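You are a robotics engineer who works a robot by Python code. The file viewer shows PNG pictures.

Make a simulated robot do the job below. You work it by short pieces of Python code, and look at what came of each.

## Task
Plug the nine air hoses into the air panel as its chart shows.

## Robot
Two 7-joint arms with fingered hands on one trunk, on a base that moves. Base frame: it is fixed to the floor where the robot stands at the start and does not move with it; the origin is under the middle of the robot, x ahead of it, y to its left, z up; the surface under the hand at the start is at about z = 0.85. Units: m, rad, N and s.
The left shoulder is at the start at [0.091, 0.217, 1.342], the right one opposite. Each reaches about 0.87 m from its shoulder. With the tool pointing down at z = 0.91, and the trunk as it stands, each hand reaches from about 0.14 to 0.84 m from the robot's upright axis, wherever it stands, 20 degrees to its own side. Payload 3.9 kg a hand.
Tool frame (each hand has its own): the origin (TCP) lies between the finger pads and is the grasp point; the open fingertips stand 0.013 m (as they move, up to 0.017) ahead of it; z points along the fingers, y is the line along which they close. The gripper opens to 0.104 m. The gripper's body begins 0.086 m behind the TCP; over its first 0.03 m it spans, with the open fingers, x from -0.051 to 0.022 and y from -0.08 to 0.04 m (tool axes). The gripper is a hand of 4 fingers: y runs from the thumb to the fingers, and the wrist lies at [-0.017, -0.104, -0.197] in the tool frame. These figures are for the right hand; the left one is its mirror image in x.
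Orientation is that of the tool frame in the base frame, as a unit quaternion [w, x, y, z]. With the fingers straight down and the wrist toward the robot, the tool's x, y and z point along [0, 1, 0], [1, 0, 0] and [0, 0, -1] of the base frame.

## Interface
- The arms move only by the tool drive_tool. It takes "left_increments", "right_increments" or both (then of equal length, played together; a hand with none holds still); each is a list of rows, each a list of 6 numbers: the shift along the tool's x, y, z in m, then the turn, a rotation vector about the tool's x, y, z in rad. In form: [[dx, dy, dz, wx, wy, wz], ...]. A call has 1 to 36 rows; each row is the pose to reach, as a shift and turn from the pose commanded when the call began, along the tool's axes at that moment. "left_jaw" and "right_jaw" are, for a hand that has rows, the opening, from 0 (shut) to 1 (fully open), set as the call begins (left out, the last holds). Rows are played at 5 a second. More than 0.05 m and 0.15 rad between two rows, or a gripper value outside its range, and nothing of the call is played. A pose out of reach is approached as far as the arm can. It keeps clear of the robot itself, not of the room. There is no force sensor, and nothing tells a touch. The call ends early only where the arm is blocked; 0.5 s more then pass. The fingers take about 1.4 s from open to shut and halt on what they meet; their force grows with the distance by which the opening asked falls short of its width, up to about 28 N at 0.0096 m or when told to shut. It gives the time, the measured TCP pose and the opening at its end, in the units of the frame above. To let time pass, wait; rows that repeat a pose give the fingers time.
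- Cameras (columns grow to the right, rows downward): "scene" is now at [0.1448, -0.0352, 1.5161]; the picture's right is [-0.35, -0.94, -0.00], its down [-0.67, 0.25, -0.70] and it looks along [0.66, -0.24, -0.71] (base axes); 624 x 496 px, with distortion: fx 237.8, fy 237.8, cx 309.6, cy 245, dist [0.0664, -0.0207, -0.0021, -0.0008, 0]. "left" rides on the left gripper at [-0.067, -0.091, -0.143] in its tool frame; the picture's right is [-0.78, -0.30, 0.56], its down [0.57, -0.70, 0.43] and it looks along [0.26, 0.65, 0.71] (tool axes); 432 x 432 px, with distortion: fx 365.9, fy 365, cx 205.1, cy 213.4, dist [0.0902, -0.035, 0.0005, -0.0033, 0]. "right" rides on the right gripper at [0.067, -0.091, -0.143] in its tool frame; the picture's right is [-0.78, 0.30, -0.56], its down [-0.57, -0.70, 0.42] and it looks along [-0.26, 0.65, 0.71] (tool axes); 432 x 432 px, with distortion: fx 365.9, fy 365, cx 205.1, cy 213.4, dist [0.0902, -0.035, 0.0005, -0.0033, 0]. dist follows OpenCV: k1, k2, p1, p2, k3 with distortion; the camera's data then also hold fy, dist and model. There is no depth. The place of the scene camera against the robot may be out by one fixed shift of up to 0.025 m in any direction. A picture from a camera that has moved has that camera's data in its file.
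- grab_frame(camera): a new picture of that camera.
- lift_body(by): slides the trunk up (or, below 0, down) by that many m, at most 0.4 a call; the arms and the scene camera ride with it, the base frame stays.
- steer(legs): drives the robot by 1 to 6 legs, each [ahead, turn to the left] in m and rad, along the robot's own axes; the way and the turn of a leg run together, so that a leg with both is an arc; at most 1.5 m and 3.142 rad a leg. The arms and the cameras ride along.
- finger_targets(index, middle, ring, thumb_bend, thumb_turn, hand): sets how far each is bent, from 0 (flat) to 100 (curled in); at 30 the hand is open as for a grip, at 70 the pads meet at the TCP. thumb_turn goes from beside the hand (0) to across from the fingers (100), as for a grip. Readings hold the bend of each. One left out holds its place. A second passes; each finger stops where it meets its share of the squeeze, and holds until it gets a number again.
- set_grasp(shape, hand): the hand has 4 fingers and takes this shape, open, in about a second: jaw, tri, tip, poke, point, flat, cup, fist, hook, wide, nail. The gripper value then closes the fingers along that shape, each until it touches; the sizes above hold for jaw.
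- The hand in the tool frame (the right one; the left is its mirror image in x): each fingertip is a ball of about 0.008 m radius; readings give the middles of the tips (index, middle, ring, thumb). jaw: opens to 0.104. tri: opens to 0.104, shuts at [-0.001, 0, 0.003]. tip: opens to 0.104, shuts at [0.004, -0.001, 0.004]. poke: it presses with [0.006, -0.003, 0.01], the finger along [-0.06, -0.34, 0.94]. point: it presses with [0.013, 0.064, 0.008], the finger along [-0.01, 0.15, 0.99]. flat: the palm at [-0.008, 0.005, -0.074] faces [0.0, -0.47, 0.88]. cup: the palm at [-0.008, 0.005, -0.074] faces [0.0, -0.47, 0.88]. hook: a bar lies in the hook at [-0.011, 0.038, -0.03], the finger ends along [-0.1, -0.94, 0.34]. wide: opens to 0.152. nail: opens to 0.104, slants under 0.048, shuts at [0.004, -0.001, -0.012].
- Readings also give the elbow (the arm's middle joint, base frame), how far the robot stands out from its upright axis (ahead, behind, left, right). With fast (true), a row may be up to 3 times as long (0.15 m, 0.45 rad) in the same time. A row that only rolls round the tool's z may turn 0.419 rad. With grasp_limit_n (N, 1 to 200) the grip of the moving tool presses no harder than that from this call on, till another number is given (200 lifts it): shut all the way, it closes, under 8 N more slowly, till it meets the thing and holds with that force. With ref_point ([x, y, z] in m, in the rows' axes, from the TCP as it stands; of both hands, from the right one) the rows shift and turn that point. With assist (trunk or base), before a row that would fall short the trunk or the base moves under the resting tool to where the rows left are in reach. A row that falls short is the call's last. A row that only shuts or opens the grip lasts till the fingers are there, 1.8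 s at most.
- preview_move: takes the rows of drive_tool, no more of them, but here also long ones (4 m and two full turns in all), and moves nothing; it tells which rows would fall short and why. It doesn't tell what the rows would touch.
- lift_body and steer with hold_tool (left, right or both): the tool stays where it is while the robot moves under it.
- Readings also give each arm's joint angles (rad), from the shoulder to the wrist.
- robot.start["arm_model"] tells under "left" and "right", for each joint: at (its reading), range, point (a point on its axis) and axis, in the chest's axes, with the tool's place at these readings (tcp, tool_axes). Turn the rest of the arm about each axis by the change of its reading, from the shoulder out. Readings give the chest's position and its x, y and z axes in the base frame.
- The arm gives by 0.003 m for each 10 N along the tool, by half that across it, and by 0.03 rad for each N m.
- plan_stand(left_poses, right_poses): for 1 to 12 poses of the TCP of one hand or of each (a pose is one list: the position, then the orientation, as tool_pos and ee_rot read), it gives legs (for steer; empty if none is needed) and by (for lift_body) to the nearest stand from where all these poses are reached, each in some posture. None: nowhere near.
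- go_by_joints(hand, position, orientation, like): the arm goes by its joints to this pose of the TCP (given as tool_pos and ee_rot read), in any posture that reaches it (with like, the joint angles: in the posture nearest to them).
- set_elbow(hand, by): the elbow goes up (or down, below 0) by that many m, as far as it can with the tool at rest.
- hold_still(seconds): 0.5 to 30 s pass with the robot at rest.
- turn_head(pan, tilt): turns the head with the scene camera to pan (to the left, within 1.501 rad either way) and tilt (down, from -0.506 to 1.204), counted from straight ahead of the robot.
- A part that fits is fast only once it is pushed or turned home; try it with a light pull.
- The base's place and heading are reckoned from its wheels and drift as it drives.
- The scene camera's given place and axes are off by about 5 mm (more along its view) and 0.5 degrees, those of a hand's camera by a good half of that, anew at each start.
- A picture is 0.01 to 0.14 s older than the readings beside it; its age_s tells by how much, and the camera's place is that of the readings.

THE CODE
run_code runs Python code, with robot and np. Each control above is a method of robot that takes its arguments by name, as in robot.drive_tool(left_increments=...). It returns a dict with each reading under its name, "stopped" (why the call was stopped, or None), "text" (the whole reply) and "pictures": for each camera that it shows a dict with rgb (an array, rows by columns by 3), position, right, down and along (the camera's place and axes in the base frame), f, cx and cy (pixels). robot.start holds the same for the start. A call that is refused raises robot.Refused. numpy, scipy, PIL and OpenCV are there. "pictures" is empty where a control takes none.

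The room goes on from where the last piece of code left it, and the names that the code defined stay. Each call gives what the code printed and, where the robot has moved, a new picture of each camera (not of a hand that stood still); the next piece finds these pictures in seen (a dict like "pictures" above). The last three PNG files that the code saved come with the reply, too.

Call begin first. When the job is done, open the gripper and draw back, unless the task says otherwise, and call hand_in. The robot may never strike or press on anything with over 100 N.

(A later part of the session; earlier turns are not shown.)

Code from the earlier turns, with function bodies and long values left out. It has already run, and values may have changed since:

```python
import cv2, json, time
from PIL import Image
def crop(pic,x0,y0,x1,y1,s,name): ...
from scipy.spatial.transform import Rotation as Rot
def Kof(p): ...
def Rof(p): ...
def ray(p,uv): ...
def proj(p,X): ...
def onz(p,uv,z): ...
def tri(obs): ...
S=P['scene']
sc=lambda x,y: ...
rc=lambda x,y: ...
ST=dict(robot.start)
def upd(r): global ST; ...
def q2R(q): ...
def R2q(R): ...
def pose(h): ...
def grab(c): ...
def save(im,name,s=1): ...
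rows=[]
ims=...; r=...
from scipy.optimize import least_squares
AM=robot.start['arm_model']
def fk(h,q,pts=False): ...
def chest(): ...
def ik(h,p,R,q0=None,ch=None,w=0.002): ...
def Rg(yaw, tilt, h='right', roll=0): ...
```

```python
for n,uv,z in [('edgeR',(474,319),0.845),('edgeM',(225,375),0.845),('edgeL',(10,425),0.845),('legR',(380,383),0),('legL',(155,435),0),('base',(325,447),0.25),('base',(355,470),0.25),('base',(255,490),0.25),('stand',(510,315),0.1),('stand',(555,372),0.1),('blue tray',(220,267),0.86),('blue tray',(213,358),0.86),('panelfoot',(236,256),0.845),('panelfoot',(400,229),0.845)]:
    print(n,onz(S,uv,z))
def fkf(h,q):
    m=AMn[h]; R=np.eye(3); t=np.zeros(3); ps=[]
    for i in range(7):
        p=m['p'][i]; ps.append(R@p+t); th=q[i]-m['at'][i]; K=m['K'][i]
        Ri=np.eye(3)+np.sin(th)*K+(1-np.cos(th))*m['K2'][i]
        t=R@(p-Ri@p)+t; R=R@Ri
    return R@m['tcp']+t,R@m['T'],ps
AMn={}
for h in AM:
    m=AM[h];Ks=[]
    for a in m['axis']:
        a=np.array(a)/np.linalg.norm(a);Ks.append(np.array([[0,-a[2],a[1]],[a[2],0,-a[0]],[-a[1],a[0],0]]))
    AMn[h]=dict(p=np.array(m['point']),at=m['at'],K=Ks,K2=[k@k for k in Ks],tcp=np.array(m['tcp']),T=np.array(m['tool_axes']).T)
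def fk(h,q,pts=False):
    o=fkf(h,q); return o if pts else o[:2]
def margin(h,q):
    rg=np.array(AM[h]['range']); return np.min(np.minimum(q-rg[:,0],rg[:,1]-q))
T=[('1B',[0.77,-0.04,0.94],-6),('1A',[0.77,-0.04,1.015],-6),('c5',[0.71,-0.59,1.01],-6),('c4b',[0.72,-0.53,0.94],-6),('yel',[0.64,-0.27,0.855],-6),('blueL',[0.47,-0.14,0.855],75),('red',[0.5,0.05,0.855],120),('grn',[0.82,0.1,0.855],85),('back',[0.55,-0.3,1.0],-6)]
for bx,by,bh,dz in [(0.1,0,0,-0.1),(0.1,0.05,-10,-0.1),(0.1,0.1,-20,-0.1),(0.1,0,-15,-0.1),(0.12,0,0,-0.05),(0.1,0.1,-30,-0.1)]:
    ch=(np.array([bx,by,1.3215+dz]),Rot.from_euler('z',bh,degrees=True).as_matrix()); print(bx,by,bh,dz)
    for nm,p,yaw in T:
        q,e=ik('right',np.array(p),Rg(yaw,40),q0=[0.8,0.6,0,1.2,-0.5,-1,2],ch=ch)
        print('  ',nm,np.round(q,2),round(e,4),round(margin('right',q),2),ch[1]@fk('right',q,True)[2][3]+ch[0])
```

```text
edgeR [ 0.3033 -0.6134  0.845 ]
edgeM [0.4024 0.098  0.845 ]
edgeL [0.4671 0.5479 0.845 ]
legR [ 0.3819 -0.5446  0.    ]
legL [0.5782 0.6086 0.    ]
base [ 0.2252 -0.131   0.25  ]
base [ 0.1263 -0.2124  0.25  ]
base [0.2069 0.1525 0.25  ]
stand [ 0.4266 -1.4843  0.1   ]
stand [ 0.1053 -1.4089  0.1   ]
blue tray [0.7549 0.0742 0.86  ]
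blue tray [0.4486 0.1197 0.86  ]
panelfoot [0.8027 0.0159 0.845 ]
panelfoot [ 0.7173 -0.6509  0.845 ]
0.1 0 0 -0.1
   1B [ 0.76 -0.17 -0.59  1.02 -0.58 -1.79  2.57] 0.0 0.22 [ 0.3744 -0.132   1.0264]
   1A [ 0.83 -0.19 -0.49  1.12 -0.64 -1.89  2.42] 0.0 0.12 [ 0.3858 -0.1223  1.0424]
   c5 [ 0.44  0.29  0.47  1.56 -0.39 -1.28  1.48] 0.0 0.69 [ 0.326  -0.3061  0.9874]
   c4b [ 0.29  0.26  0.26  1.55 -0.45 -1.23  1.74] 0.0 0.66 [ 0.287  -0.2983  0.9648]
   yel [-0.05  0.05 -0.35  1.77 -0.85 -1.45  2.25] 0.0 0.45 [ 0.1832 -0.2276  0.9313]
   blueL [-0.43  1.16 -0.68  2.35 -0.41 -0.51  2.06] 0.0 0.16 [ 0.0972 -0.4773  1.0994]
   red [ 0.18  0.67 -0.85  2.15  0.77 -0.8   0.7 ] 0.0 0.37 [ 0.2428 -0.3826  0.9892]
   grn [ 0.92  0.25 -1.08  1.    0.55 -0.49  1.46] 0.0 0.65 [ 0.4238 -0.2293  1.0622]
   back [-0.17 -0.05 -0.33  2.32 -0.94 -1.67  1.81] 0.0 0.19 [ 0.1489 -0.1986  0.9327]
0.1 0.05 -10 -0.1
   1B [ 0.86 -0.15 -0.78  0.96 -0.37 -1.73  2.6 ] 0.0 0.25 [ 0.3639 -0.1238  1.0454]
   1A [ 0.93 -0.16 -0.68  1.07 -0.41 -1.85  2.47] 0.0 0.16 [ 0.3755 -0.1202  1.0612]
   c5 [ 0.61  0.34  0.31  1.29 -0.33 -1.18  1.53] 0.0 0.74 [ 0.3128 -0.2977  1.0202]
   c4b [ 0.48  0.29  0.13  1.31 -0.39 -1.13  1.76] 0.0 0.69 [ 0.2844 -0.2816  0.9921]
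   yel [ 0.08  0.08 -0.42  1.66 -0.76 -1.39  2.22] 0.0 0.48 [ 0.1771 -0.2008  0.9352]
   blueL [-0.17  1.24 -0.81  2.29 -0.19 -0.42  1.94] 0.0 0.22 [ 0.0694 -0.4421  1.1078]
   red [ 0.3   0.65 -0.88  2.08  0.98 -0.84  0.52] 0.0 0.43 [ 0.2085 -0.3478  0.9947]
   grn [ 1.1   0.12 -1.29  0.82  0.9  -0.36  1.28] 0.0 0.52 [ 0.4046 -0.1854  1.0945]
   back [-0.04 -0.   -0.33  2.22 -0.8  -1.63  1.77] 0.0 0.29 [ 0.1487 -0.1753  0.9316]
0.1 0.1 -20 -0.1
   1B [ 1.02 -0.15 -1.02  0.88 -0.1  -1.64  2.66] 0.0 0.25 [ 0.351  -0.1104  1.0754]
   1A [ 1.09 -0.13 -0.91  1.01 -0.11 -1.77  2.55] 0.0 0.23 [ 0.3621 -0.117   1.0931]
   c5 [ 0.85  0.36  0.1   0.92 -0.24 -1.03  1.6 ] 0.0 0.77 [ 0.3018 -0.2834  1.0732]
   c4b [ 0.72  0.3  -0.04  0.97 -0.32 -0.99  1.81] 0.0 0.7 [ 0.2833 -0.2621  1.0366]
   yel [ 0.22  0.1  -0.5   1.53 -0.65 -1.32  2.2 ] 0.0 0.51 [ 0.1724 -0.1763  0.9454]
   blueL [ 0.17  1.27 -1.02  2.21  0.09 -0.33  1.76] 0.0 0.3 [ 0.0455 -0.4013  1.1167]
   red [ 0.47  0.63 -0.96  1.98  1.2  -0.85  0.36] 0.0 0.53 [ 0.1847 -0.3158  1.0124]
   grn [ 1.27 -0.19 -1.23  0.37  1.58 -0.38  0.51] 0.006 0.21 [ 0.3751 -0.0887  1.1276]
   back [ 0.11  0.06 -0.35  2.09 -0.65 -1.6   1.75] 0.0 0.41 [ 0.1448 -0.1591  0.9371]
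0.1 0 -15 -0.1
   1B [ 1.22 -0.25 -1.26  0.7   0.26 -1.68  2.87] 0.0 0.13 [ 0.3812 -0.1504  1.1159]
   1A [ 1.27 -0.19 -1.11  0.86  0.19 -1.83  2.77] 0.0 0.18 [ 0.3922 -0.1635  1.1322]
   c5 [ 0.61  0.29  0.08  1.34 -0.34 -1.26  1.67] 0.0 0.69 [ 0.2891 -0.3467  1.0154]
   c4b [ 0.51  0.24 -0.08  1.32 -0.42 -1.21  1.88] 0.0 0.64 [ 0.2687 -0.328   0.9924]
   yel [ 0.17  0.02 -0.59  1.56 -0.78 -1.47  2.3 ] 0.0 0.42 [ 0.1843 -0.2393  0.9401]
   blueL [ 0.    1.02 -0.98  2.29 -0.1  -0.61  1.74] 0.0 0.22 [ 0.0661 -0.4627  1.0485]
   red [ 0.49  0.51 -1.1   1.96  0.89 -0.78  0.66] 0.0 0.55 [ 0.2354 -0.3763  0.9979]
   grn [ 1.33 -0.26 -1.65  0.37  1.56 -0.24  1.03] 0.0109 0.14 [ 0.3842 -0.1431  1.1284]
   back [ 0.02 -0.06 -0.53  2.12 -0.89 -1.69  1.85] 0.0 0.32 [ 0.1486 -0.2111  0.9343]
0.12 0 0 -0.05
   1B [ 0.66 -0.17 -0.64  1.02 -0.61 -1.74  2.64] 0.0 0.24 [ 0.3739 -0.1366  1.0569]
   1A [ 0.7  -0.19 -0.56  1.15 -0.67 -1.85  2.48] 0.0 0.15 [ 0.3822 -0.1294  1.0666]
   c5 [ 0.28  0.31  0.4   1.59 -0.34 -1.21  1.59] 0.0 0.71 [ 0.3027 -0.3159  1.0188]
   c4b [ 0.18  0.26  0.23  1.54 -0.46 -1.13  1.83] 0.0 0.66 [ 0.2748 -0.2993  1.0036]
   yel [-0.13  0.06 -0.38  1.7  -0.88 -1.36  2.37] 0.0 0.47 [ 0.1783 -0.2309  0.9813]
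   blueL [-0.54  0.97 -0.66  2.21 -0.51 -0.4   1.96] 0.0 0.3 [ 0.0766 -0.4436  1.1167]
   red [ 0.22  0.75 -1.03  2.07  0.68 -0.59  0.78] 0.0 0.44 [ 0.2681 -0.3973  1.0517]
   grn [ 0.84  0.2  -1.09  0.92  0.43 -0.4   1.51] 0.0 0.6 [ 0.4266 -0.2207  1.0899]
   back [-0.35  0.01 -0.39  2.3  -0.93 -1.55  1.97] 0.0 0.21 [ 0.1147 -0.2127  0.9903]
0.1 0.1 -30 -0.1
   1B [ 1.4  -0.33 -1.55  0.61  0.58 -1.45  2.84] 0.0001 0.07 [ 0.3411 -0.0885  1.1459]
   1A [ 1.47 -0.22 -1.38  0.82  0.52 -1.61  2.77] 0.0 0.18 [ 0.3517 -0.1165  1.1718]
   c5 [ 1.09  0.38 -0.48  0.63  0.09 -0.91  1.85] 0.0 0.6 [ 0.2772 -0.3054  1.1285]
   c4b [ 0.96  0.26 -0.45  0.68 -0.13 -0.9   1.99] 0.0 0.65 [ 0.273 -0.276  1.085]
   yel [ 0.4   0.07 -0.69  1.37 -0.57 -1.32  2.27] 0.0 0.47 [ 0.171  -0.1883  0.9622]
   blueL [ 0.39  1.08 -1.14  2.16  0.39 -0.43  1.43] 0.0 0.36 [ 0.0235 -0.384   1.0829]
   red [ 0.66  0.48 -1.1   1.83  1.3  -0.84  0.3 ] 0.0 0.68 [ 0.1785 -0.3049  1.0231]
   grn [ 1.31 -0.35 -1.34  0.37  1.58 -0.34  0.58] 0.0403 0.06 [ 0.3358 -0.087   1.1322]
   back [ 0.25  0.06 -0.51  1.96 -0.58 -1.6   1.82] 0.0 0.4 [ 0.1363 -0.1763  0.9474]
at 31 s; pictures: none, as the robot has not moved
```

```python
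upd(robot.set_grasp(shape='tip',hand='right'))
upd(robot.drive_tool(right_increments=[[0]*6]*2,right_jaw=0.35))
r=upd(robot.steer(legs=[[0,0.5],[0.09,0],[0,-0.55]]))
print(r['robot x, y, heading'],r['chest position'],r['chest axes'])
r=upd(robot.lift_body(by=-0.06))
def goj(h,p,R,q0=None):
    q,e=ik(h,np.array(p),R,q0=q0)
    print('ik',np.round(q,2),round(e,4))
    return upd(robot.go_by_joints(hand=h,position=[float(v) for v in p],orientation=R2q(R),like=[float(v) for v in q]))
r=goj('right',[0.6,-0.3,1.05],Rg(-6,40),q0=[0.3,0.2,-0.3,1.7,-0.7,-1.4,2.1])
print(r['text'])
```

```text
[0.0772, 0.0493, -0.05] [0.0771, 0.0446, 1.3233] [[0.9991, -0.0433, 0.0005], [0.0433, 0.9991, 0.0004], [-0.0005, -0.0004, 1.0]]
ik [ 0.11  0.01 -0.15  2.09 -0.76 -1.65  1.77] 0.0
t: 43.6
left_tool_pos: [0.6822, 0.0929, 1.3921]
left_ee_rot: [0.0, 0.722, 0.692, 0.0]
left_gripper_width: 0.1037
left_shape: jaw
left_bend: [30.0, 30.0, 30.0, 30.0, 98.0]
left_fingertips: [[-0.0118, 0.0581, 0.0032], [0.0107, 0.0607, 0.0028], [0.0344, 0.0605, 0.001], [0.0002, -0.0601, 0.0013]]
left_joint angles: [1.564, 0.646, -0.548, 1.569, 0.997, -2.011, 0.92]
left_elbow: [0.4584, 0.3192, 1.3289]
right_tool_pos: [0.6, -0.3, 1.0488]
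right_ee_rot: [0.02, 0.938, -0.049, 0.343]
right_gripper_width: 0.0378
right_shape: tip
right_bend: [57.0, 93.0, 95.0, 55.0, 100.0]
right_fingertips: [[0.0088, 0.0249, 0.0045], [-0.0105, -0.0042, -0.0463], [-0.0301, -0.0072, -0.0545], [0.0, -0.0275, 0.003]]
right_joint angles: [0.119, 0.164, -0.218, 2.107, -0.66, -1.735, 1.883]
right_elbow: [0.2022, -0.2245, 0.9793]
trunk travel left (down, up): [-0.715, 0.225]
robot x, y, heading: [0.0772, 0.0493, -0.05]
stands out: [0.68, 0.24, 0.367, 0.372]
chest position: [0.0785, 0.0431, 1.2617]
chest axes: [[0.999, -0.0436, -0.0002], [0.0436, 0.999, 0.0002], [0.0002, -0.0002, 1.0]]
head pan, tilt: [-0.354, 0.796]
at 44 s; pictures: scene, right, left
```

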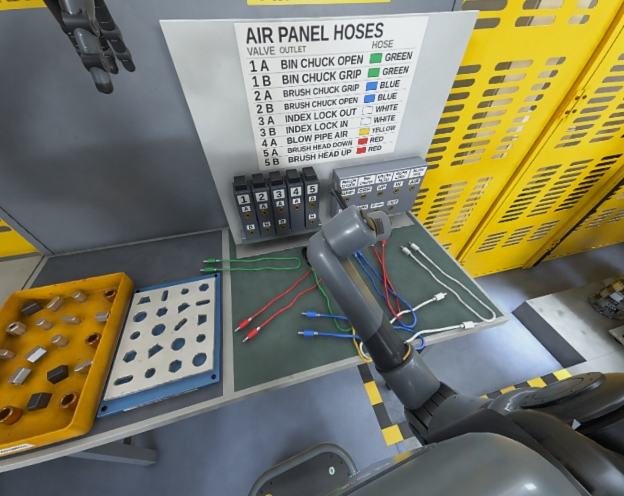

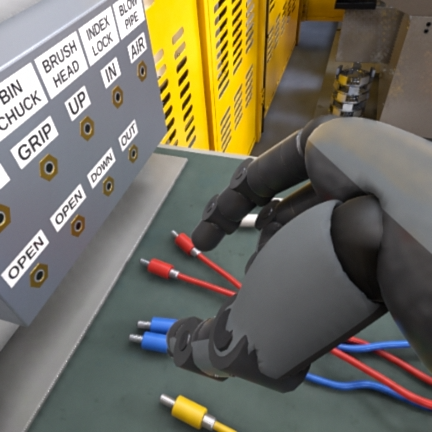

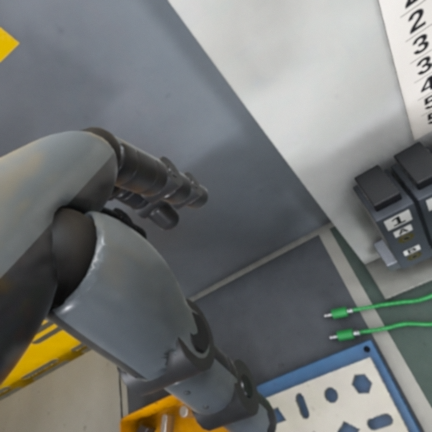

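```python
def rows_to(p0,R0,p,R,step=0.025,rstep=0.1,hold=0):
    d=R0.T@(np.array(p)-p0); w=Rot.from_matrix(R0.T@R).as_rotvec()
    n=max(1,int(np.ceil(max(np.linalg.norm(d)/step,np.linalg.norm(w)/rstep))))
    rows=[[float(v) for v in np.r_[d,w]*(i+1)/n] for i in range(n)]
    return rows+[rows[-1]]*hold
def mv(h,p,R=None,jaw=None,step=0.025,rstep=0.1,hold=0,quiet=False,**kw):
    p0,R0=pose(h)
    if R is None: R=R0
    rows=rows_to(p0,R0,p,R,step,rstep,hold)
    if len(rows)>36:
        mid=Rot.from_rotvec(Rot.from_matrix(R0.T@R).as_rotvec()/2).as_matrix()
        mv(h,(p0+np.array(p))/2,R0@mid,jaw,step,rstep,0,quiet,**kw); return mv(h,p,R,None,step,rstep,hold,quiet)
    a={h+'_increments':rows}
    if jaw is not None: a[h+'_jaw']=float(jaw)
    r=upd(robot.drive_tool(**a,**kw))
    p1,R1=pose(h); e=np.linalg.norm(p1-p); er=np.linalg.norm(Rot.from_matrix(R1.T@R).as_rotvec())
    if not quiet and (e>0.003 or er>0.02): print('mv err',p1-p,round(er,3),[l for l in r['text'].split('\n') if ':' not in l[:28]])
    return r
def snap(c):
    p=dict(grab(c))
    if c in('left','right'): p['tp'],p['tR']=pose(c)
    return p
V=[]
for p,yaw,tilt in [([0.66,-0.35,1.03],-6,40),([0.66,-0.45,1.03],-6,40),([0.66,-0.5,1.0],10,55),([0.66,-0.33,1.03],40,45),([0.66,-0.2,1.03],45,45),([0.68,-0.1,1.03],50,45),([0.68,-0.08,1.03],10,45),([0.68,-0.2,1.02],-6,40)]:
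    mv('right',p,Rg(yaw,tilt)); V.append(snap('right')); print(ST['right_joint angles'],ST['right_elbow'])
save(np.vstack([np.hstack([v['rgb'] for v in V[:4]]),np.hstack([v['rgb'] for v in V[4:8]])]),'a.png')
```

```text
[0.236, 0.258, -0.115, 1.878, -0.511, -1.611, 1.922] [0.236, -0.2547, 0.9943]
mv err [ 0.0012 -0.0011 -0.0027] 0.003 ["right joints allow a turn about the tool's z of: [2.443, -6.283]", 'trunk travel left (down, up): [-0.715, 0.225]']
[0.223, 0.368, 0.077, 1.801, -0.349, -1.463, 1.819] [0.2314, -0.2877, 1.0073]
[-0.003, 0.435, 0.222, 1.789, -0.045, -0.86, 1.705] [0.1586, -0.3096, 1.004]
[-0.03, 0.621, 0.012, 2.086, 0.326, -1.045, 1.428] [0.152, -0.3514, 1.0264]
[0.058, 0.515, -0.255, 2.169, 0.087, -1.166, 1.564] [0.1762, -0.3178, 1.0056]
[0.208, 0.407, -0.45, 2.08, -0.019, -1.211, 1.614] [0.2231, -0.2783, 1.006]
[0.403, 0.164, -0.691, 1.798, -0.576, -1.735, 2.246] [0.2786, -0.205, 1.0055]
[0.394, 0.239, -0.499, 1.761, -0.525, -1.836, 2.234] [0.2766, -0.2304, 1.0137]
at 56 s; pictures: scene, right, a.png
```

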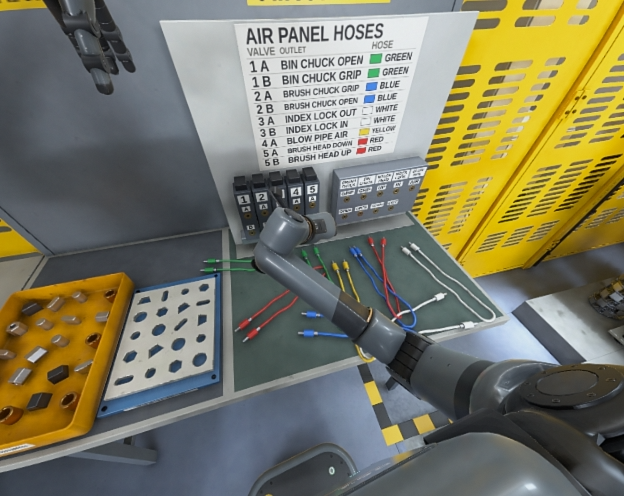

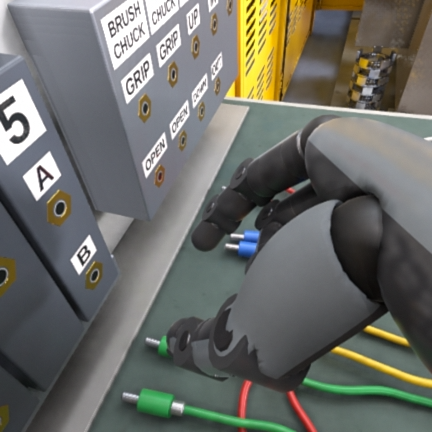

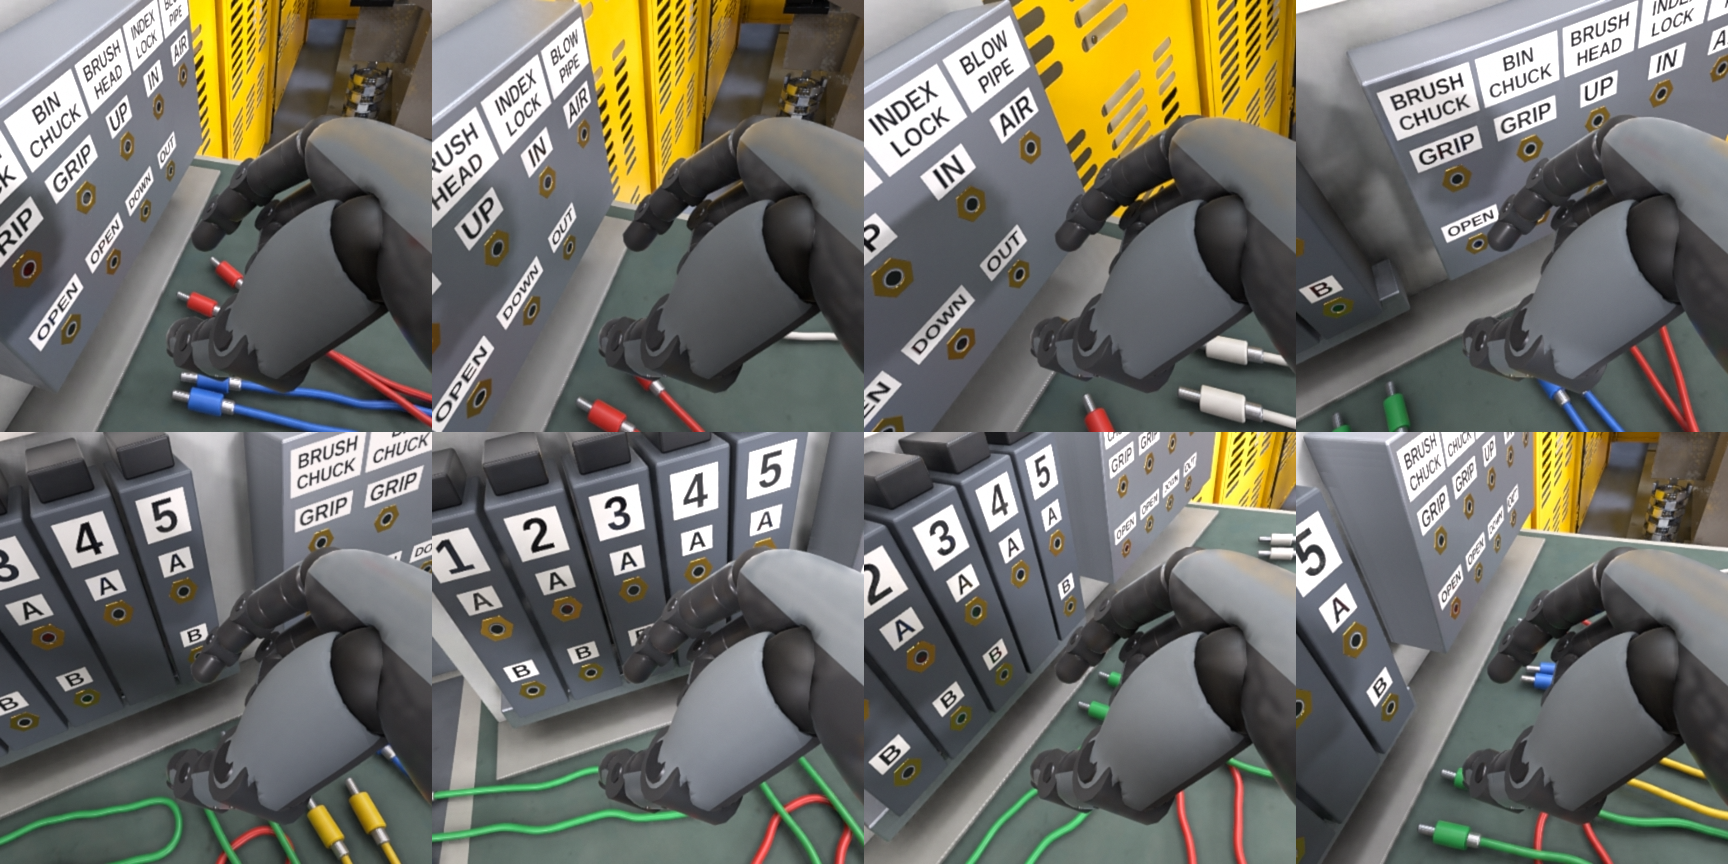

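```python
ob0={0:dict(c1t=(27,268),c2t=(86,197),c3t=(127,146),c4t=(158,106),c5t=(183,74),c1b=(70,328),c2b=(113,260),c3b=(145,210),c4b=(170,171)),
1:dict(c3t=(64,248),c4t=(115,182),c5t=(151,133),c2b=(47,396),c3b=(99,309),c4b=(137,249)),
2:dict(c3t=(29,276),c4t=(107,204),c5t=(166,147),c3b=(97,343),c4b=(154,274)),
3:{'c1t':(161,179),'c2t':(233,148),'c4t':(365,93),'c1b':(181,244),'5B':(42,308)},
4:{'3A':(47,205),'4A':(118,180),'5A':(184,158),'2B':(24,290),'3B':(87,266),'c2t':(386,87)},
5:{'1A':(65,197),'2A':(134,177),'3A':(201,158),'4A':(266,139),'1B':(100,258),'2B':(159,240)},
6:{'2A':(57,225),'3A':(111,179),'4A':(156,142),'5A':(193,110),'1B':(43,339),'2B':(96,286),'3B':(139,242),'5B':(206,174)},
7:{'5A':(59,208),'5B':(93,275),'c1t':(145,108),'c1b':(159,176)}}
names=sorted({k for o in ob0.values() for k in o})
PORT={}
for n in names:
    o=[(V[i],ob0[i][n]) for i in ob0 if n in ob0[i]]
    if len(o)>1: PORT[n],e=tri(o); print(n,PORT[n],np.abs(e).max())
PORT['1A']=PORT['1B']+[0,0,0.073]
PH=np.radians(-6.5)
def pax(): 
    return np.array([np.cos(PH),np.sin(PH),0]),np.array([np.sin(PH),-np.cos(PH),0]),np.array([0,0,1.])  # into panel, to right, up
def rect(p,c,e1,e2,half=0.014,res=0.0002):
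    n=int(round(half/res)); g=np.arange(-n,n+1)*res
    X=c+g[None,:,None]*e1+g[:,None,None]*e2
    uv=proj(p,X.reshape(-1,3)).reshape(2*n+1,2*n+1,2).astype(np.float32)
    return cv2.remap(p['rgb'],uv[...,0],uv[...,1],cv2.INTER_CUBIC)
def onplane(p,uv,c,n):
    d=ray(p,uv);o=np.array(p['position']); return o+d*(((c-o)@n)/(d@n))[...,None]
N,E,U=pax()
tiles=[]
for i in ob0:
    for n,uv in ob0[i].items():
        c=onplane(V[i],uv,PORT[n],N); tiles.append(rect(V[i],c,E,-U))
while len(tiles)%10: tiles.append(tiles[0]*0)
save(np.vstack([np.hstack(tiles[i:i+10]) for i in range(0,len(tiles),10)]),'a.png')
```

```text
1B [ 0.8067 -0.0427  0.9483] 1.1
2A [ 0.7993 -0.0926  1.0199] 1.8
2B [ 0.7976 -0.0924  0.951 ] 2.0
3A [ 0.7905 -0.1417  1.0224] 1.8
3B [ 0.7912 -0.1418  0.9504] 0.9
4A [ 0.7839 -0.1921  1.0226] 2.2
5A [ 0.7762 -0.2411  1.0221] 3.1
5B [ 0.776  -0.2407  0.9508] 1.2
c1b [ 0.7606 -0.3549  0.9512] 0.9
c1t [ 0.7604 -0.355   1.0219] 2.4
c2b [ 0.7514 -0.4119  0.9541] 0.9
c2t [ 0.7518 -0.4116  1.0244] 0.9
c3b [ 0.7441 -0.4699  0.953 ] 0.5
c3t [ 0.7448 -0.4699  1.0226] 1.1
c4b [ 0.7357 -0.526   0.9531] 1.1
c4t [ 0.7359 -0.5265  1.0239] 1.1
c5t [ 0.728  -0.584   1.0243] 1.0
at 56 s; pictures: a.png
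```

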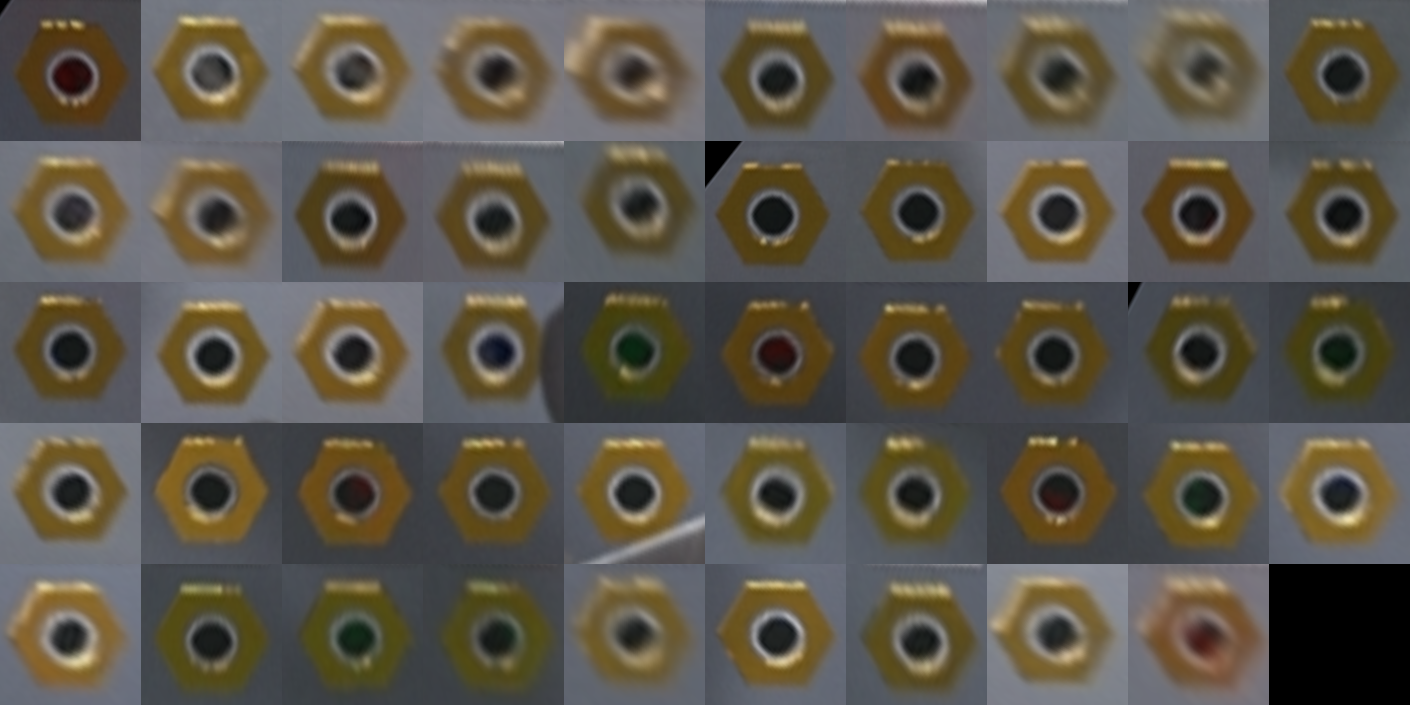

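```python
PH=np.radians(-8.3);N,E,U=pax()
def port_detect(p,c,search=0.004,res=0.0002):
    half=0.0062+search
    im=rect(p,c,E,-U,half,res).astype(np.float32)
    g=im.mean(2); n=int(0.0062/res); yy,xx=np.mgrid[-n:n+1,-n:n+1]; rr=np.hypot(xx,yy)*res
    T=np.where(rr<0.0036,-1.,0)+np.where((rr>0.0041)&(rr<0.0053),1.,0)
    T[T>0]*=-T[T<0].sum()/T[T>0].sum(); T=cv2.GaussianBlur(T.astype(np.float32),(0,0),1.5)
    g=np.minimum(g,np.percentile(g,85))
    m=cv2.matchTemplate(g,T,cv2.TM_CCOEFF_NORMED); iy,ix=np.unravel_index(m.argmax(),m.shape); k=(m.shape[0]-1)/2
    X=c+(ix-k)*res*E-(iy-k)*res*U
    return proj(p,X),X,float(m.max())
OB=[]
for i in ob0:
    for n,uv in ob0[i].items():
        c=onplane(V[i],uv,PORT[n],N); u,X,s=port_detect(V[i],c,0.003); OB.append((i,n,u,s))
def grid(x):
    ox,oy,zb,zt,ph,sv,so,off,dn=x[:9]
    n=np.array([np.cos(ph),np.sin(ph),0]);e=np.array([np.sin(ph),-np.cos(ph),0]);o=np.array([ox,oy,0]);G={}
    for i in range(5):
        G[f'{i+1}A']=o+e*sv*i+[0,0,zt];G[f'{i+1}B']=o+e*sv*i+[0,0,zb]
        G[f'c{i+1}t']=o+e*(off+so*i)+n*dn+[0,0,zt];G[f'c{i+1}b']=o+e*(off+so*i)+n*dn+[0,0,zb]
    return G
def corr(p,k):
    q=dict(p);R=Rof(p); q['position']=p['position']+R@k[:3]; R2=R@Rot.from_rotvec(k[3:6]).as_matrix()
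    q['right'],q['down'],q['along']=R2.T; return q
def res(x):
    G=grid(x);C=[corr(v,x[9:15]) for v in V];r=[]
    for i,n,u,s in OB: r+=list(proj(C[i],G[n])-u)
    return np.r_[r,x[9:12]/0.003*0.4,x[12:15]/0.005*0.4]
x0=np.r_[0.806,-0.043,0.951,1.022,PH,0.05,0.058,0.315,0,np.zeros(6)]
s=least_squares(res,x0,x_scale=0.01);print(s.x);r=res(s.x)[:-6].reshape(-1,2);print(r.std(0))
for i in range(8): print(i,np.array([r[j] for j,o in enumerate(OB) if o[0]==i]).mean(0),np.array([r[j] for j,o in enumerate(OB) if o[0]==i]).std(0))
print(np.sqrt(np.diag(np.linalg.inv(s.jac.T@s.jac)))*r.std())
for v in V: print(v['tR'].T@(v['position']-v['tp']),v['tR'].T@v['along'])
```

```text
[ 0.805  -0.0394  0.9559  1.0264 -0.1336  0.05    0.0584  0.3158  0.0006 -0.0049 -0.0029 -0.002  -0.003   0.0005  0.0012]
[0.448  0.5699]
0 [0.4775 0.5991] [0.2328 0.1313]
1 [-0.3374  0.12  ] [0.1618 0.208 ]
2 [ 0.0915 -0.2502] [0.1675 0.1164]
3 [-0.0615 -0.8489] [0.2041 0.2945]
4 [0.5125 0.3272] [0.2786 0.2312]
5 [-0.5279  0.5234] [0.1794 0.3099]
6 [ 0.0442 -0.408 ] [0.0788 0.2783]
7 [-0.7123 -0.6231] [0.104  0.5194]
[0.0003 0.0003 0.0009 0.0009 0.0011 0.0001 0.0001 0.0002 0.0003 0.0005 0.0009 0.0006 0.0017 0.0015 0.0012]
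[ 0.0678 -0.0896 -0.1431] [-0.2639  0.648   0.7145]
[ 0.0672 -0.0897 -0.1451] [-0.2657  0.6481  0.7136]
[ 0.0675 -0.0896 -0.1424] [-0.263   0.6486  0.7142]
[ 0.0675 -0.0907 -0.1435] [-0.2634  0.6482  0.7145]
[ 0.0688 -0.0902 -0.144 ] [-0.2658  0.6485  0.7132]
[ 0.0669 -0.0909 -0.1434] [-0.2651  0.6487  0.7133]
[ 0.0669 -0.0901 -0.1427] [-0.2637  0.6473  0.7151]
[ 0.0655 -0.0916 -0.1433] [-0.2635  0.6477  0.7148]
at 56 s; pictures: none, as the robot has not moved
```

```python
r=robot.grab_frame(camera='right');print(r.keys(),r['text'])
mv('right',[0.68,-0.25,1.02],Rg(10,40))
print(ST['t'],ST['right_tool_pos'],ST['right_ee_rot'])
for i in range(4):
    p=grab('right');print(ST['t'],p['position'],p['along'],p['age_s'])
    r=upd(robot.hold_still(seconds=0.5));print(r['t'],r['right_tool_pos'],r['right_ee_rot'],r['chest position'])
```

```text
dict_keys(['stopped', 'text', 'taken', 'pictures']) taken
57.2 [0.6795, -0.2495, 1.0198] [-0.028, 0.936, 0.083, 0.34]
57.2 [ 0.6237 -0.1668  1.1726] [ 0.3652 -0.5962 -0.715 ] 0.019
57.7 [0.6796, -0.2492, 1.0197] [-0.028, 0.936, 0.082, 0.34] [0.0779, 0.0437, 1.2625]
57.7 [ 0.6238 -0.1665  1.1726] [ 0.3646 -0.5966 -0.715 ] 0.029
58.2 [0.6797, -0.2491, 1.0197] [-0.028, 0.936, 0.082, 0.34] [0.0779, 0.0437, 1.2625]
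58.2 [ 0.6239 -0.1663  1.1726] [ 0.3646 -0.5965 -0.715 ] 0.038
58.7 [0.6796, -0.2491, 1.0197] [-0.028, 0.936, 0.082, 0.34] [0.0779, 0.0438, 1.2625]
58.7 [ 0.6239 -0.1663  1.1726] [ 0.3646 -0.5966 -0.715 ] 0.048
59.2 [0.6796, -0.2491, 1.0197] [-0.028, 0.936, 0.082, 0.34] [0.0779, 0.0438, 1.2625]
at 59 s; pictures: scene, right
```

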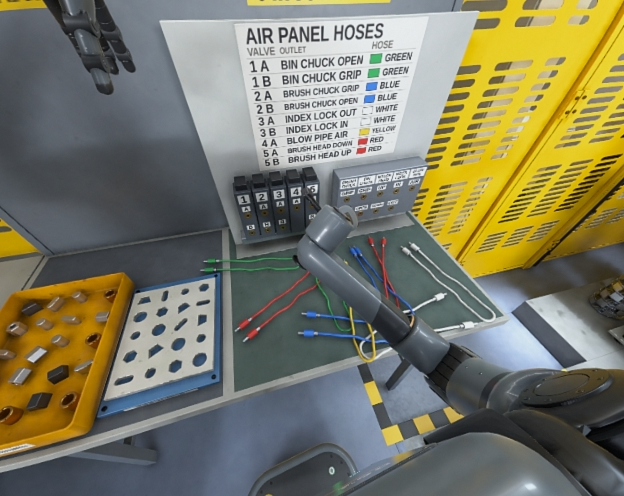

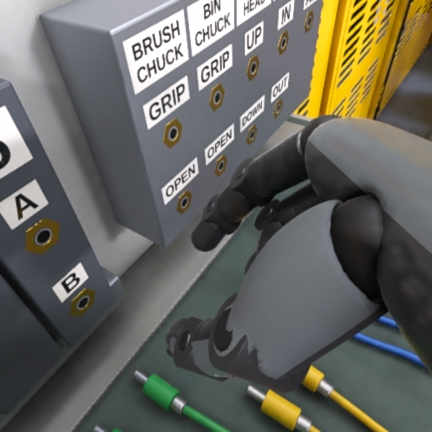

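```python
KC={'right':s.x[9:15].copy(),'left':np.zeros(6),'scene':np.zeros(6)}
GX=s.x[:9].copy(); PORT=grid(GX); PH=GX[4]; N,E,U=pax()
def settle(t=0.6): return upd(robot.hold_still(seconds=t))
def snap(c,wait=True):
    if wait: settle()
    raw=dict(grab(c)); p=corr(raw,KC[c]); p['raw']=raw;p['cam']=c
    for h in('left','right'): p[h+'_pose']=pose(h)
    if c in('left','right'): p['tp'],p['tR']=pose(c)
    return p
V2=[]
for p,yaw,tilt,roll in [([0.68,-0.33,1.02],-8,40,0),([0.66,-0.42,0.97],-8,55,0),([0.66,-0.5,1.0],10,65,10),([0.62,-0.5,1.0],45,45,25),([0.66,-0.38,1.0],30,60,-20),([0.62,-0.28,1.05],40,45,20),([0.68,-0.2,0.99],45,55,0),([0.66,-0.1,1.0],55,45,30),([0.70,-0.06,1.0],20,55,-10),([0.72,-0.12,0.97],-5,45,0),([0.72,-0.2,1.02],-6,40,-15),([0.6,-0.2,1.1],20,50,10)]:
    mv('right',p,Rg(yaw,tilt,roll=roll),quiet=True); V2.append(snap('right')); v=V2[-1];print(v['tp']-p,v['tR'].T@(v['raw']['position']-v['tp']),ST['right_joint angles'])
save(np.vstack([np.hstack([v['rgb'] for v in V2[i:i+4]]) for i in (0,4,8)]),'a.png')
```

```text
[0.0007 0.0004 0.0005] [ 0.0669 -0.0915 -0.143 ] [0.305, 0.405, -0.281, 1.805, -0.396, -1.691, 2.143]
[ 0.      0.0011 -0.0007] [ 0.0679 -0.0883 -0.1429] [0.017, 0.503, -0.178, 1.772, -0.504, -1.21, 2.41]
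[-0.0011 -0.0013  0.0006] [ 0.0676 -0.0902 -0.1424] [-0.134, 0.745, 0.058, 1.765, 0.051, -0.679, 2.246]
[ 0.0013 -0.0004  0.0011] [ 0.0651 -0.0898 -0.1443] [-0.003, 1.438, -0.108, 1.538, 1.749, -0.812, 1.005]
[ 0.0003 -0.0006  0.    ] [ 0.0667 -0.091  -0.1439] [-0.188, 0.407, 0.037, 1.848, -0.339, -0.356, 1.733]
[-0.0004  0.0001 -0.0001] [ 0.0663 -0.0907 -0.1434] [-0.051, 0.981, -0.014, 2.243, 0.756, -1.189, 1.805]
[-0.0009  0.0009  0.    ] [ 0.0666 -0.0897 -0.1433] [0.003, 0.663, -0.367, 2.019, 0.012, -0.77, 1.868]
[ 0.0001  0.0007 -0.0008] [ 0.0673 -0.0909 -0.1446] [0.342, 0.733, -0.44, 2.039, 0.756, -1.25, 1.791]
[0.0003 0.0001 0.001 ] [ 0.0674 -0.0892 -0.1421] [0.431, 0.394, -0.913, 1.728, -0.628, -1.47, 2.491]
[ 0.001  -0.0017  0.0001] [ 0.0663 -0.0915 -0.1423] [0.529, 0.188, -0.723, 1.461, -0.494, -1.751, 2.553]
[-0.0002  0.0012 -0.0005] [ 0.068  -0.0887 -0.143 ] [0.592, 0.333, -0.696, 1.508, -0.506, -1.878, 2.304]
[-0.0011 -0.0007  0.0003] [ 0.0672 -0.0898 -0.1424] [0.098, 0.504, -0.351, 2.424, -0.141, -1.66, 2.059]
at 88 s; pictures: scene, right, a.png
```

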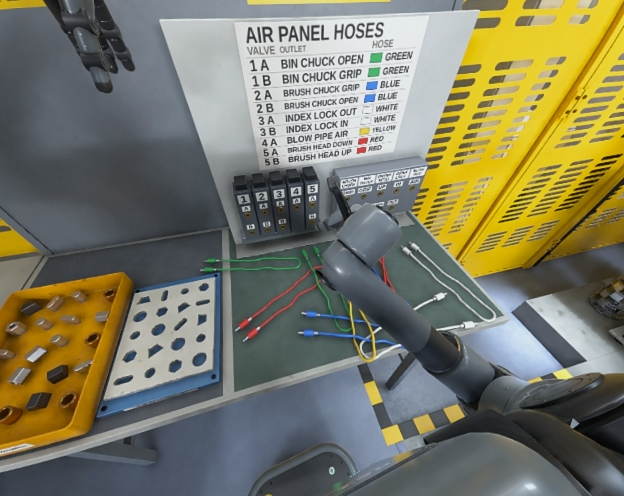

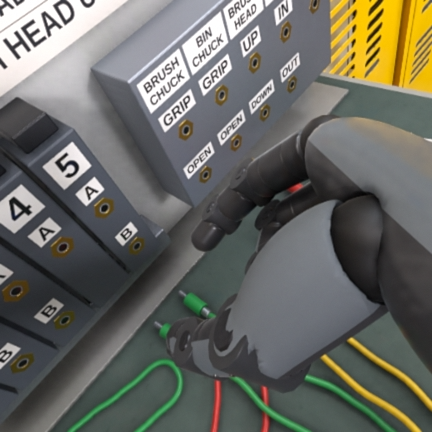

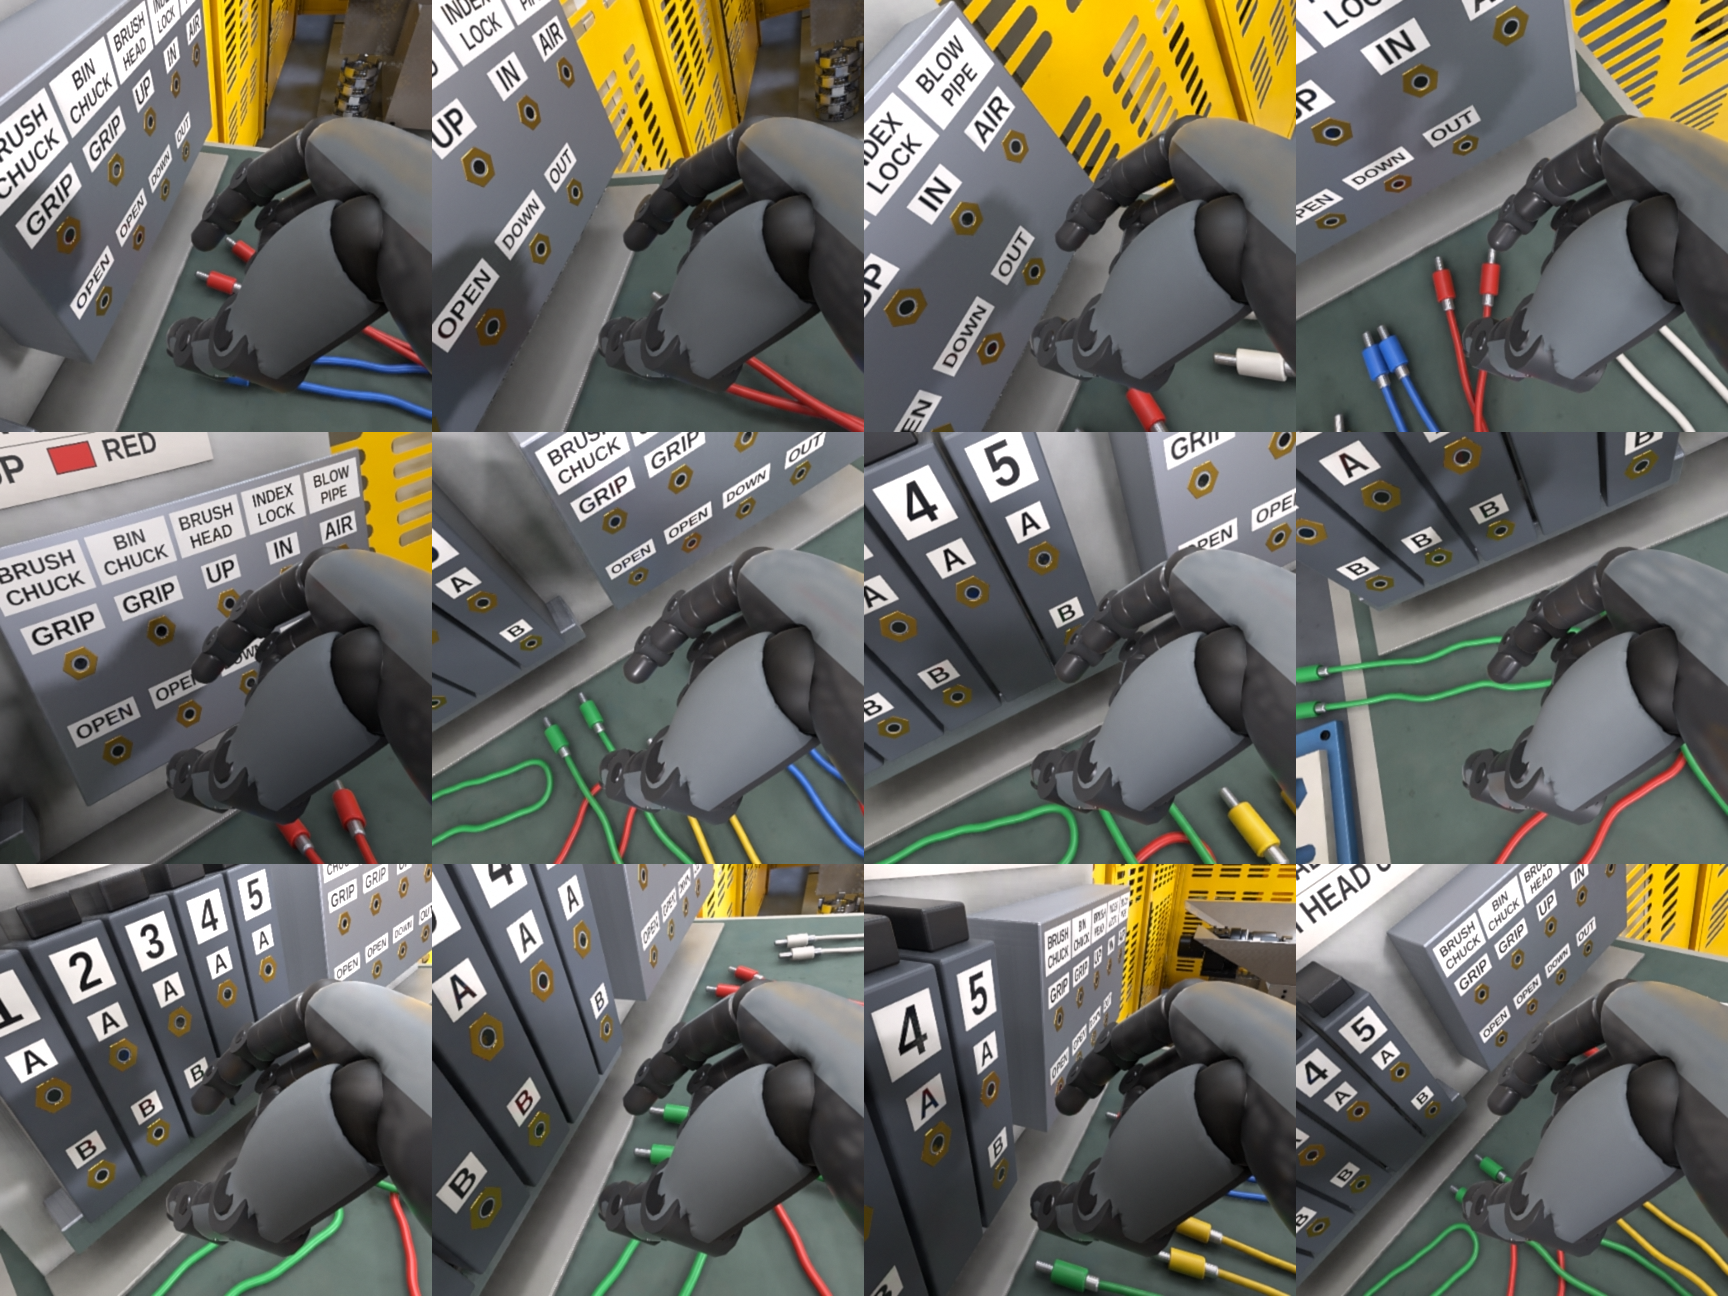

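```python
del_=[k for k in PORT if k in('4B','c5b')]
def detect_all(p,search=0.003,thr=0.62,maxd=0.3):
    out={}
    for n,X in PORT.items():
        if n in('4B','c5b'): continue
        c=(X-p['position'])
        if c@p['along']<0.05 or np.linalg.norm(c)>maxd or c@N/np.linalg.norm(c)<0.3: continue
        if c@p['along']/np.linalg.norm(c)<0.7: continue
        u=proj(p,X)
        if not(12<u[0]<p['rgb'].shape[1]-12 and 12<u[1]<p['rgb'].shape[0]-12): continue
        uv,Y,sc_=port_detect(p,X,search)
        if sc_>thr: out[n]=(uv,Y-X,sc_)
    return out
OB2=[]
for i,v in enumerate(V2):
    d=detect_all(v); print(i,{k:round(x[2],2) for k,x in d.items()})
    OB2+=[(i,n,x[0],x[2]) for n,x in d.items()]
def res2(x,useraw=True):
    G=grid(x);r=[]
    C=[corr(v['raw'],x[9:15]) for v in V2]
    for i,n,u,s_ in OB2: r+=list(proj(C[i],G[n])-u)
    return np.r_[r,x[9:12]/0.003*0.4,x[12:15]/0.005*0.4]
s=least_squares(res2,np.r_[GX,KC['right']],x_scale=0.01,loss='soft_l1');print(s.x);r=res2(s.x)[:-6].reshape(-1,2);print(r.std(0))
for i in range(len(V2)):
    a=np.array([r[j] for j,o in enumerate(OB2) if o[0]==i]); print(i,len(a),a.mean(0),a.std(0))
print(np.sqrt(np.diag(np.linalg.inv(s.jac.T@s.jac)))*r.std())
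```

```text
0 {'c1t': 0.96, 'c1b': 0.88, 'c2t': 0.75, 'c2b': 0.87, 'c3t': 0.88}
1 {'c2b': 0.93, 'c3t': 0.96, 'c3b': 0.93, 'c4t': 0.94, 'c4b': 0.9}
2 {'c3t': 0.96, 'c3b': 0.94, 'c4t': 0.95, 'c4b': 0.95, 'c5t': 0.95}
3 {'c3t': 0.94, 'c3b': 0.87, 'c4t': 0.96, 'c4b': 0.9, 'c5t': 0.96}
4 {'c1t': 0.93, 'c1b': 0.96, 'c2t': 0.96, 'c2b': 0.94, 'c3t': 0.92}
5 {'c1t': 0.94, '5A': 0.92}
6 {'c1t': 0.95, '3A': 0.92, '3B': 0.93, '4A': 0.93, '5A': 0.92}
7 {'2A': 0.93, '2B': 0.86, '3A': 0.94, '3B': 0.91, '5B': 0.91}
8 {'1A': 0.9, '1B': 0.93, '2A': 0.92, '2B': 0.93, '3A': 0.87}
9 {'2B': 0.88, '3A': 0.91, '3B': 0.89, '4A': 0.93, '5A': 0.89, '5B': 0.81}
10 {'4A': 0.85, '5A': 0.89, '5B': 0.87}
11 {}
[ 0.8054 -0.0402  0.9528  1.0226 -0.1319  0.05    0.0583  0.315  -0.0005 -0.0039  0.0008  0.0017  0.0016 -0.0038  0.0022]
[0.639  0.9752]
0 5 [ 0.5394 -1.4096] [0.2448 0.1798]
1 5 [0.5775 2.1822] [0.2505 0.4673]
2 5 [-0.8989 -1.0208] [0.2365 0.0842]
3 5 [-0.2217  0.1044] [0.2137 0.3622]
4 5 [-0.219   0.0509] [0.1111 0.3259]
5 2 [-1.4482 -0.1228] [0.1738 0.173 ]
6 5 [0.9223 0.5162] [0.5937 0.6432]
7 5 [-0.3081 -0.2637] [0.0733 0.1264]
8 5 [0.1787 0.2065] [0.0647 0.1329]
9 6 [-0.1503 -0.1197] [0.2643 0.3072]
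10 3 [0.377  0.8577] [0.141  0.2297]
code13:26: RuntimeWarning: Mean of empty slice.
  a=np.array([r[j] for j,o in enumerate(OB2) if o[0]==i]); print(i,len(a),a.mean(0),a.std(0))
numpy/_core/_methods.py:144: RuntimeWarning: invalid value encountered in scalar divide
  ret = ret.dtype.type(ret / rcount)
numpy/_core/_methods.py:222: RuntimeWarning: Degrees of freedom <= 0 for slice
  ret = _var(a, axis=axis, dtype=dtype, out=out, ddof=ddof,
numpy/_core/_methods.py:180: RuntimeWarning: invalid value encountered in divide
  arrmean = um.true_divide(arrmean, div, out=arrmean,
numpy/_core/_methods.py:214: RuntimeWarning: invalid value encountered in scalar divide
  ret = ret.dtype.type(ret / rcount)
11 0 nan nan
[0.0005 0.0005 0.0007 0.0006 0.002  0.0001 0.0001 0.0004 0.0006 0.0008 0.0009 0.0005 0.0032 0.0029 0.0017]
at 88 s; pictures: none, as the robot has not moved
```

```python
def mount(views):
    ps=np.array([v['tR'].T@(v['raw']['position']-v['tp']) for v in views])
    Rs=Rot.from_matrix([v['tR'].T@Rof(v['raw']) for v in views]); m=Rs.mean()
    return ps.mean(0),m.as_matrix(),ps.std(0),(Rs*m.inv()).as_rotvec().std(0)
mp,mR,a,b=mount(V2);print(mp,mR,a,b)
def mixcam(v,w,mp=mp,mR=mR):
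    raw=v['raw'];q=dict(raw)
    p2=v['tp']+v['tR']@mp;R2=v['tR']@mR;R1=Rof(raw)
    q['position']=(1-w)*raw['position']+w*p2
    R=R1@Rot.from_rotvec(w*Rot.from_matrix(R1.T@R2).as_rotvec()).as_matrix()
    q['right'],q['down'],q['along']=R.T;return q
for w in [0,0.5,0.75,1]:
    M=[mixcam(v,w) for v in V2]
    def res3(x):
        G=grid(x);r=[]
        C=[corr(v,x[9:15]) for v in M]
        for i,n,u,s_ in OB2: r+=list(proj(C[i],G[n])-u)
        return np.r_[r,x[9:12]/0.003*0.4,x[12:15]/0.005*0.4]
    s=least_squares(res3,np.r_[GX,KC['right']],x_scale=0.01);r=res3(s.x)[:-6].reshape(-1,2);print(w,s.x,r.std(0))
```

```text
[ 0.0669 -0.0901 -0.1431] [[-0.7757 -0.5729 -0.2648]
 [ 0.2964 -0.7012  0.6484]
 [-0.5572  0.4245  0.7137]] [0.0008 0.001  0.0008] [0.0009 0.0021 0.0017]
0 [ 0.8051 -0.0402  0.9529  1.0225 -0.1318  0.05    0.0583  0.315  -0.0005 -0.0035  0.0012  0.0019  0.0023 -0.0048  0.0025] [0.6438 0.9599]
0.5 [ 0.804  -0.0404  0.951   1.0208 -0.1321  0.0499  0.0581  0.3149  0.0001 -0.0026  0.0021  0.0026  0.0003 -0.004   0.0019] [0.6407 0.5963]
0.75 [ 0.8034 -0.0405  0.9501  1.02   -0.1323  0.0499  0.058   0.3149  0.0005 -0.0022  0.0026  0.003  -0.0007 -0.0036  0.0016] [0.6926 0.706 ]
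1 [ 0.8028 -0.0405  0.9491  1.0191 -0.1325  0.0499  0.0578  0.3149  0.0008 -0.0017  0.003   0.0034 -0.0017 -0.0032  0.0013] [0.7724 0.961 ]
at 88 s; pictures: none, as the robot has not moved
```

```python
M=[mixcam(v,0.5) for v in V2]
s=least_squares(res3,np.r_[GX,KC['right']],x_scale=0.01)
KC['right']=s.x[9:15].copy();GX=s.x[:9].copy(); PORT=grid(GX); PH=GX[4]; N,E,U=pax()
PORT.pop('4B');PORT.pop('c5b')
MOUNT={'right':(mp,mR)}
def snap(c,wait=True):
    if wait: settle()
    raw=dict(grab(c)); v={'raw':raw}
    if c in('left','right'): v['tp'],v['tR']=pose(c)
    p=corr(mixcam(v,0.5,*MOUNT[c]) if c in MOUNT else raw,KC[c]); p.update(v);p['cam']=c
    if c in MOUNT:
        # best estimate of tool pose from both readings
        m=mixcam(v,0.5,*MOUNT[c]); p['tR']=Rof(m)@MOUNT[c][1].T; p['tp']=m['position']-p['tR']@MOUNT[c][0]
        p['tips']=np.array(ST[c+'_fingertips'])
    return p
V3=[]
for p,yaw,tilt,roll in [([0.6,-0.30,0.93],-8,40,0),([0.60,-0.29,0.92],50,40,0),([0.6,-0.27,0.92],10,20,20)]:
    mv('right',p,Rg(yaw,tilt,roll=roll),quiet=True); V3.append(snap('right'))
save(np.hstack([v['rgb'] for v in V3]),'a.png',1.5)
```

```text
at 96 s; pictures: scene, right, a.png
```

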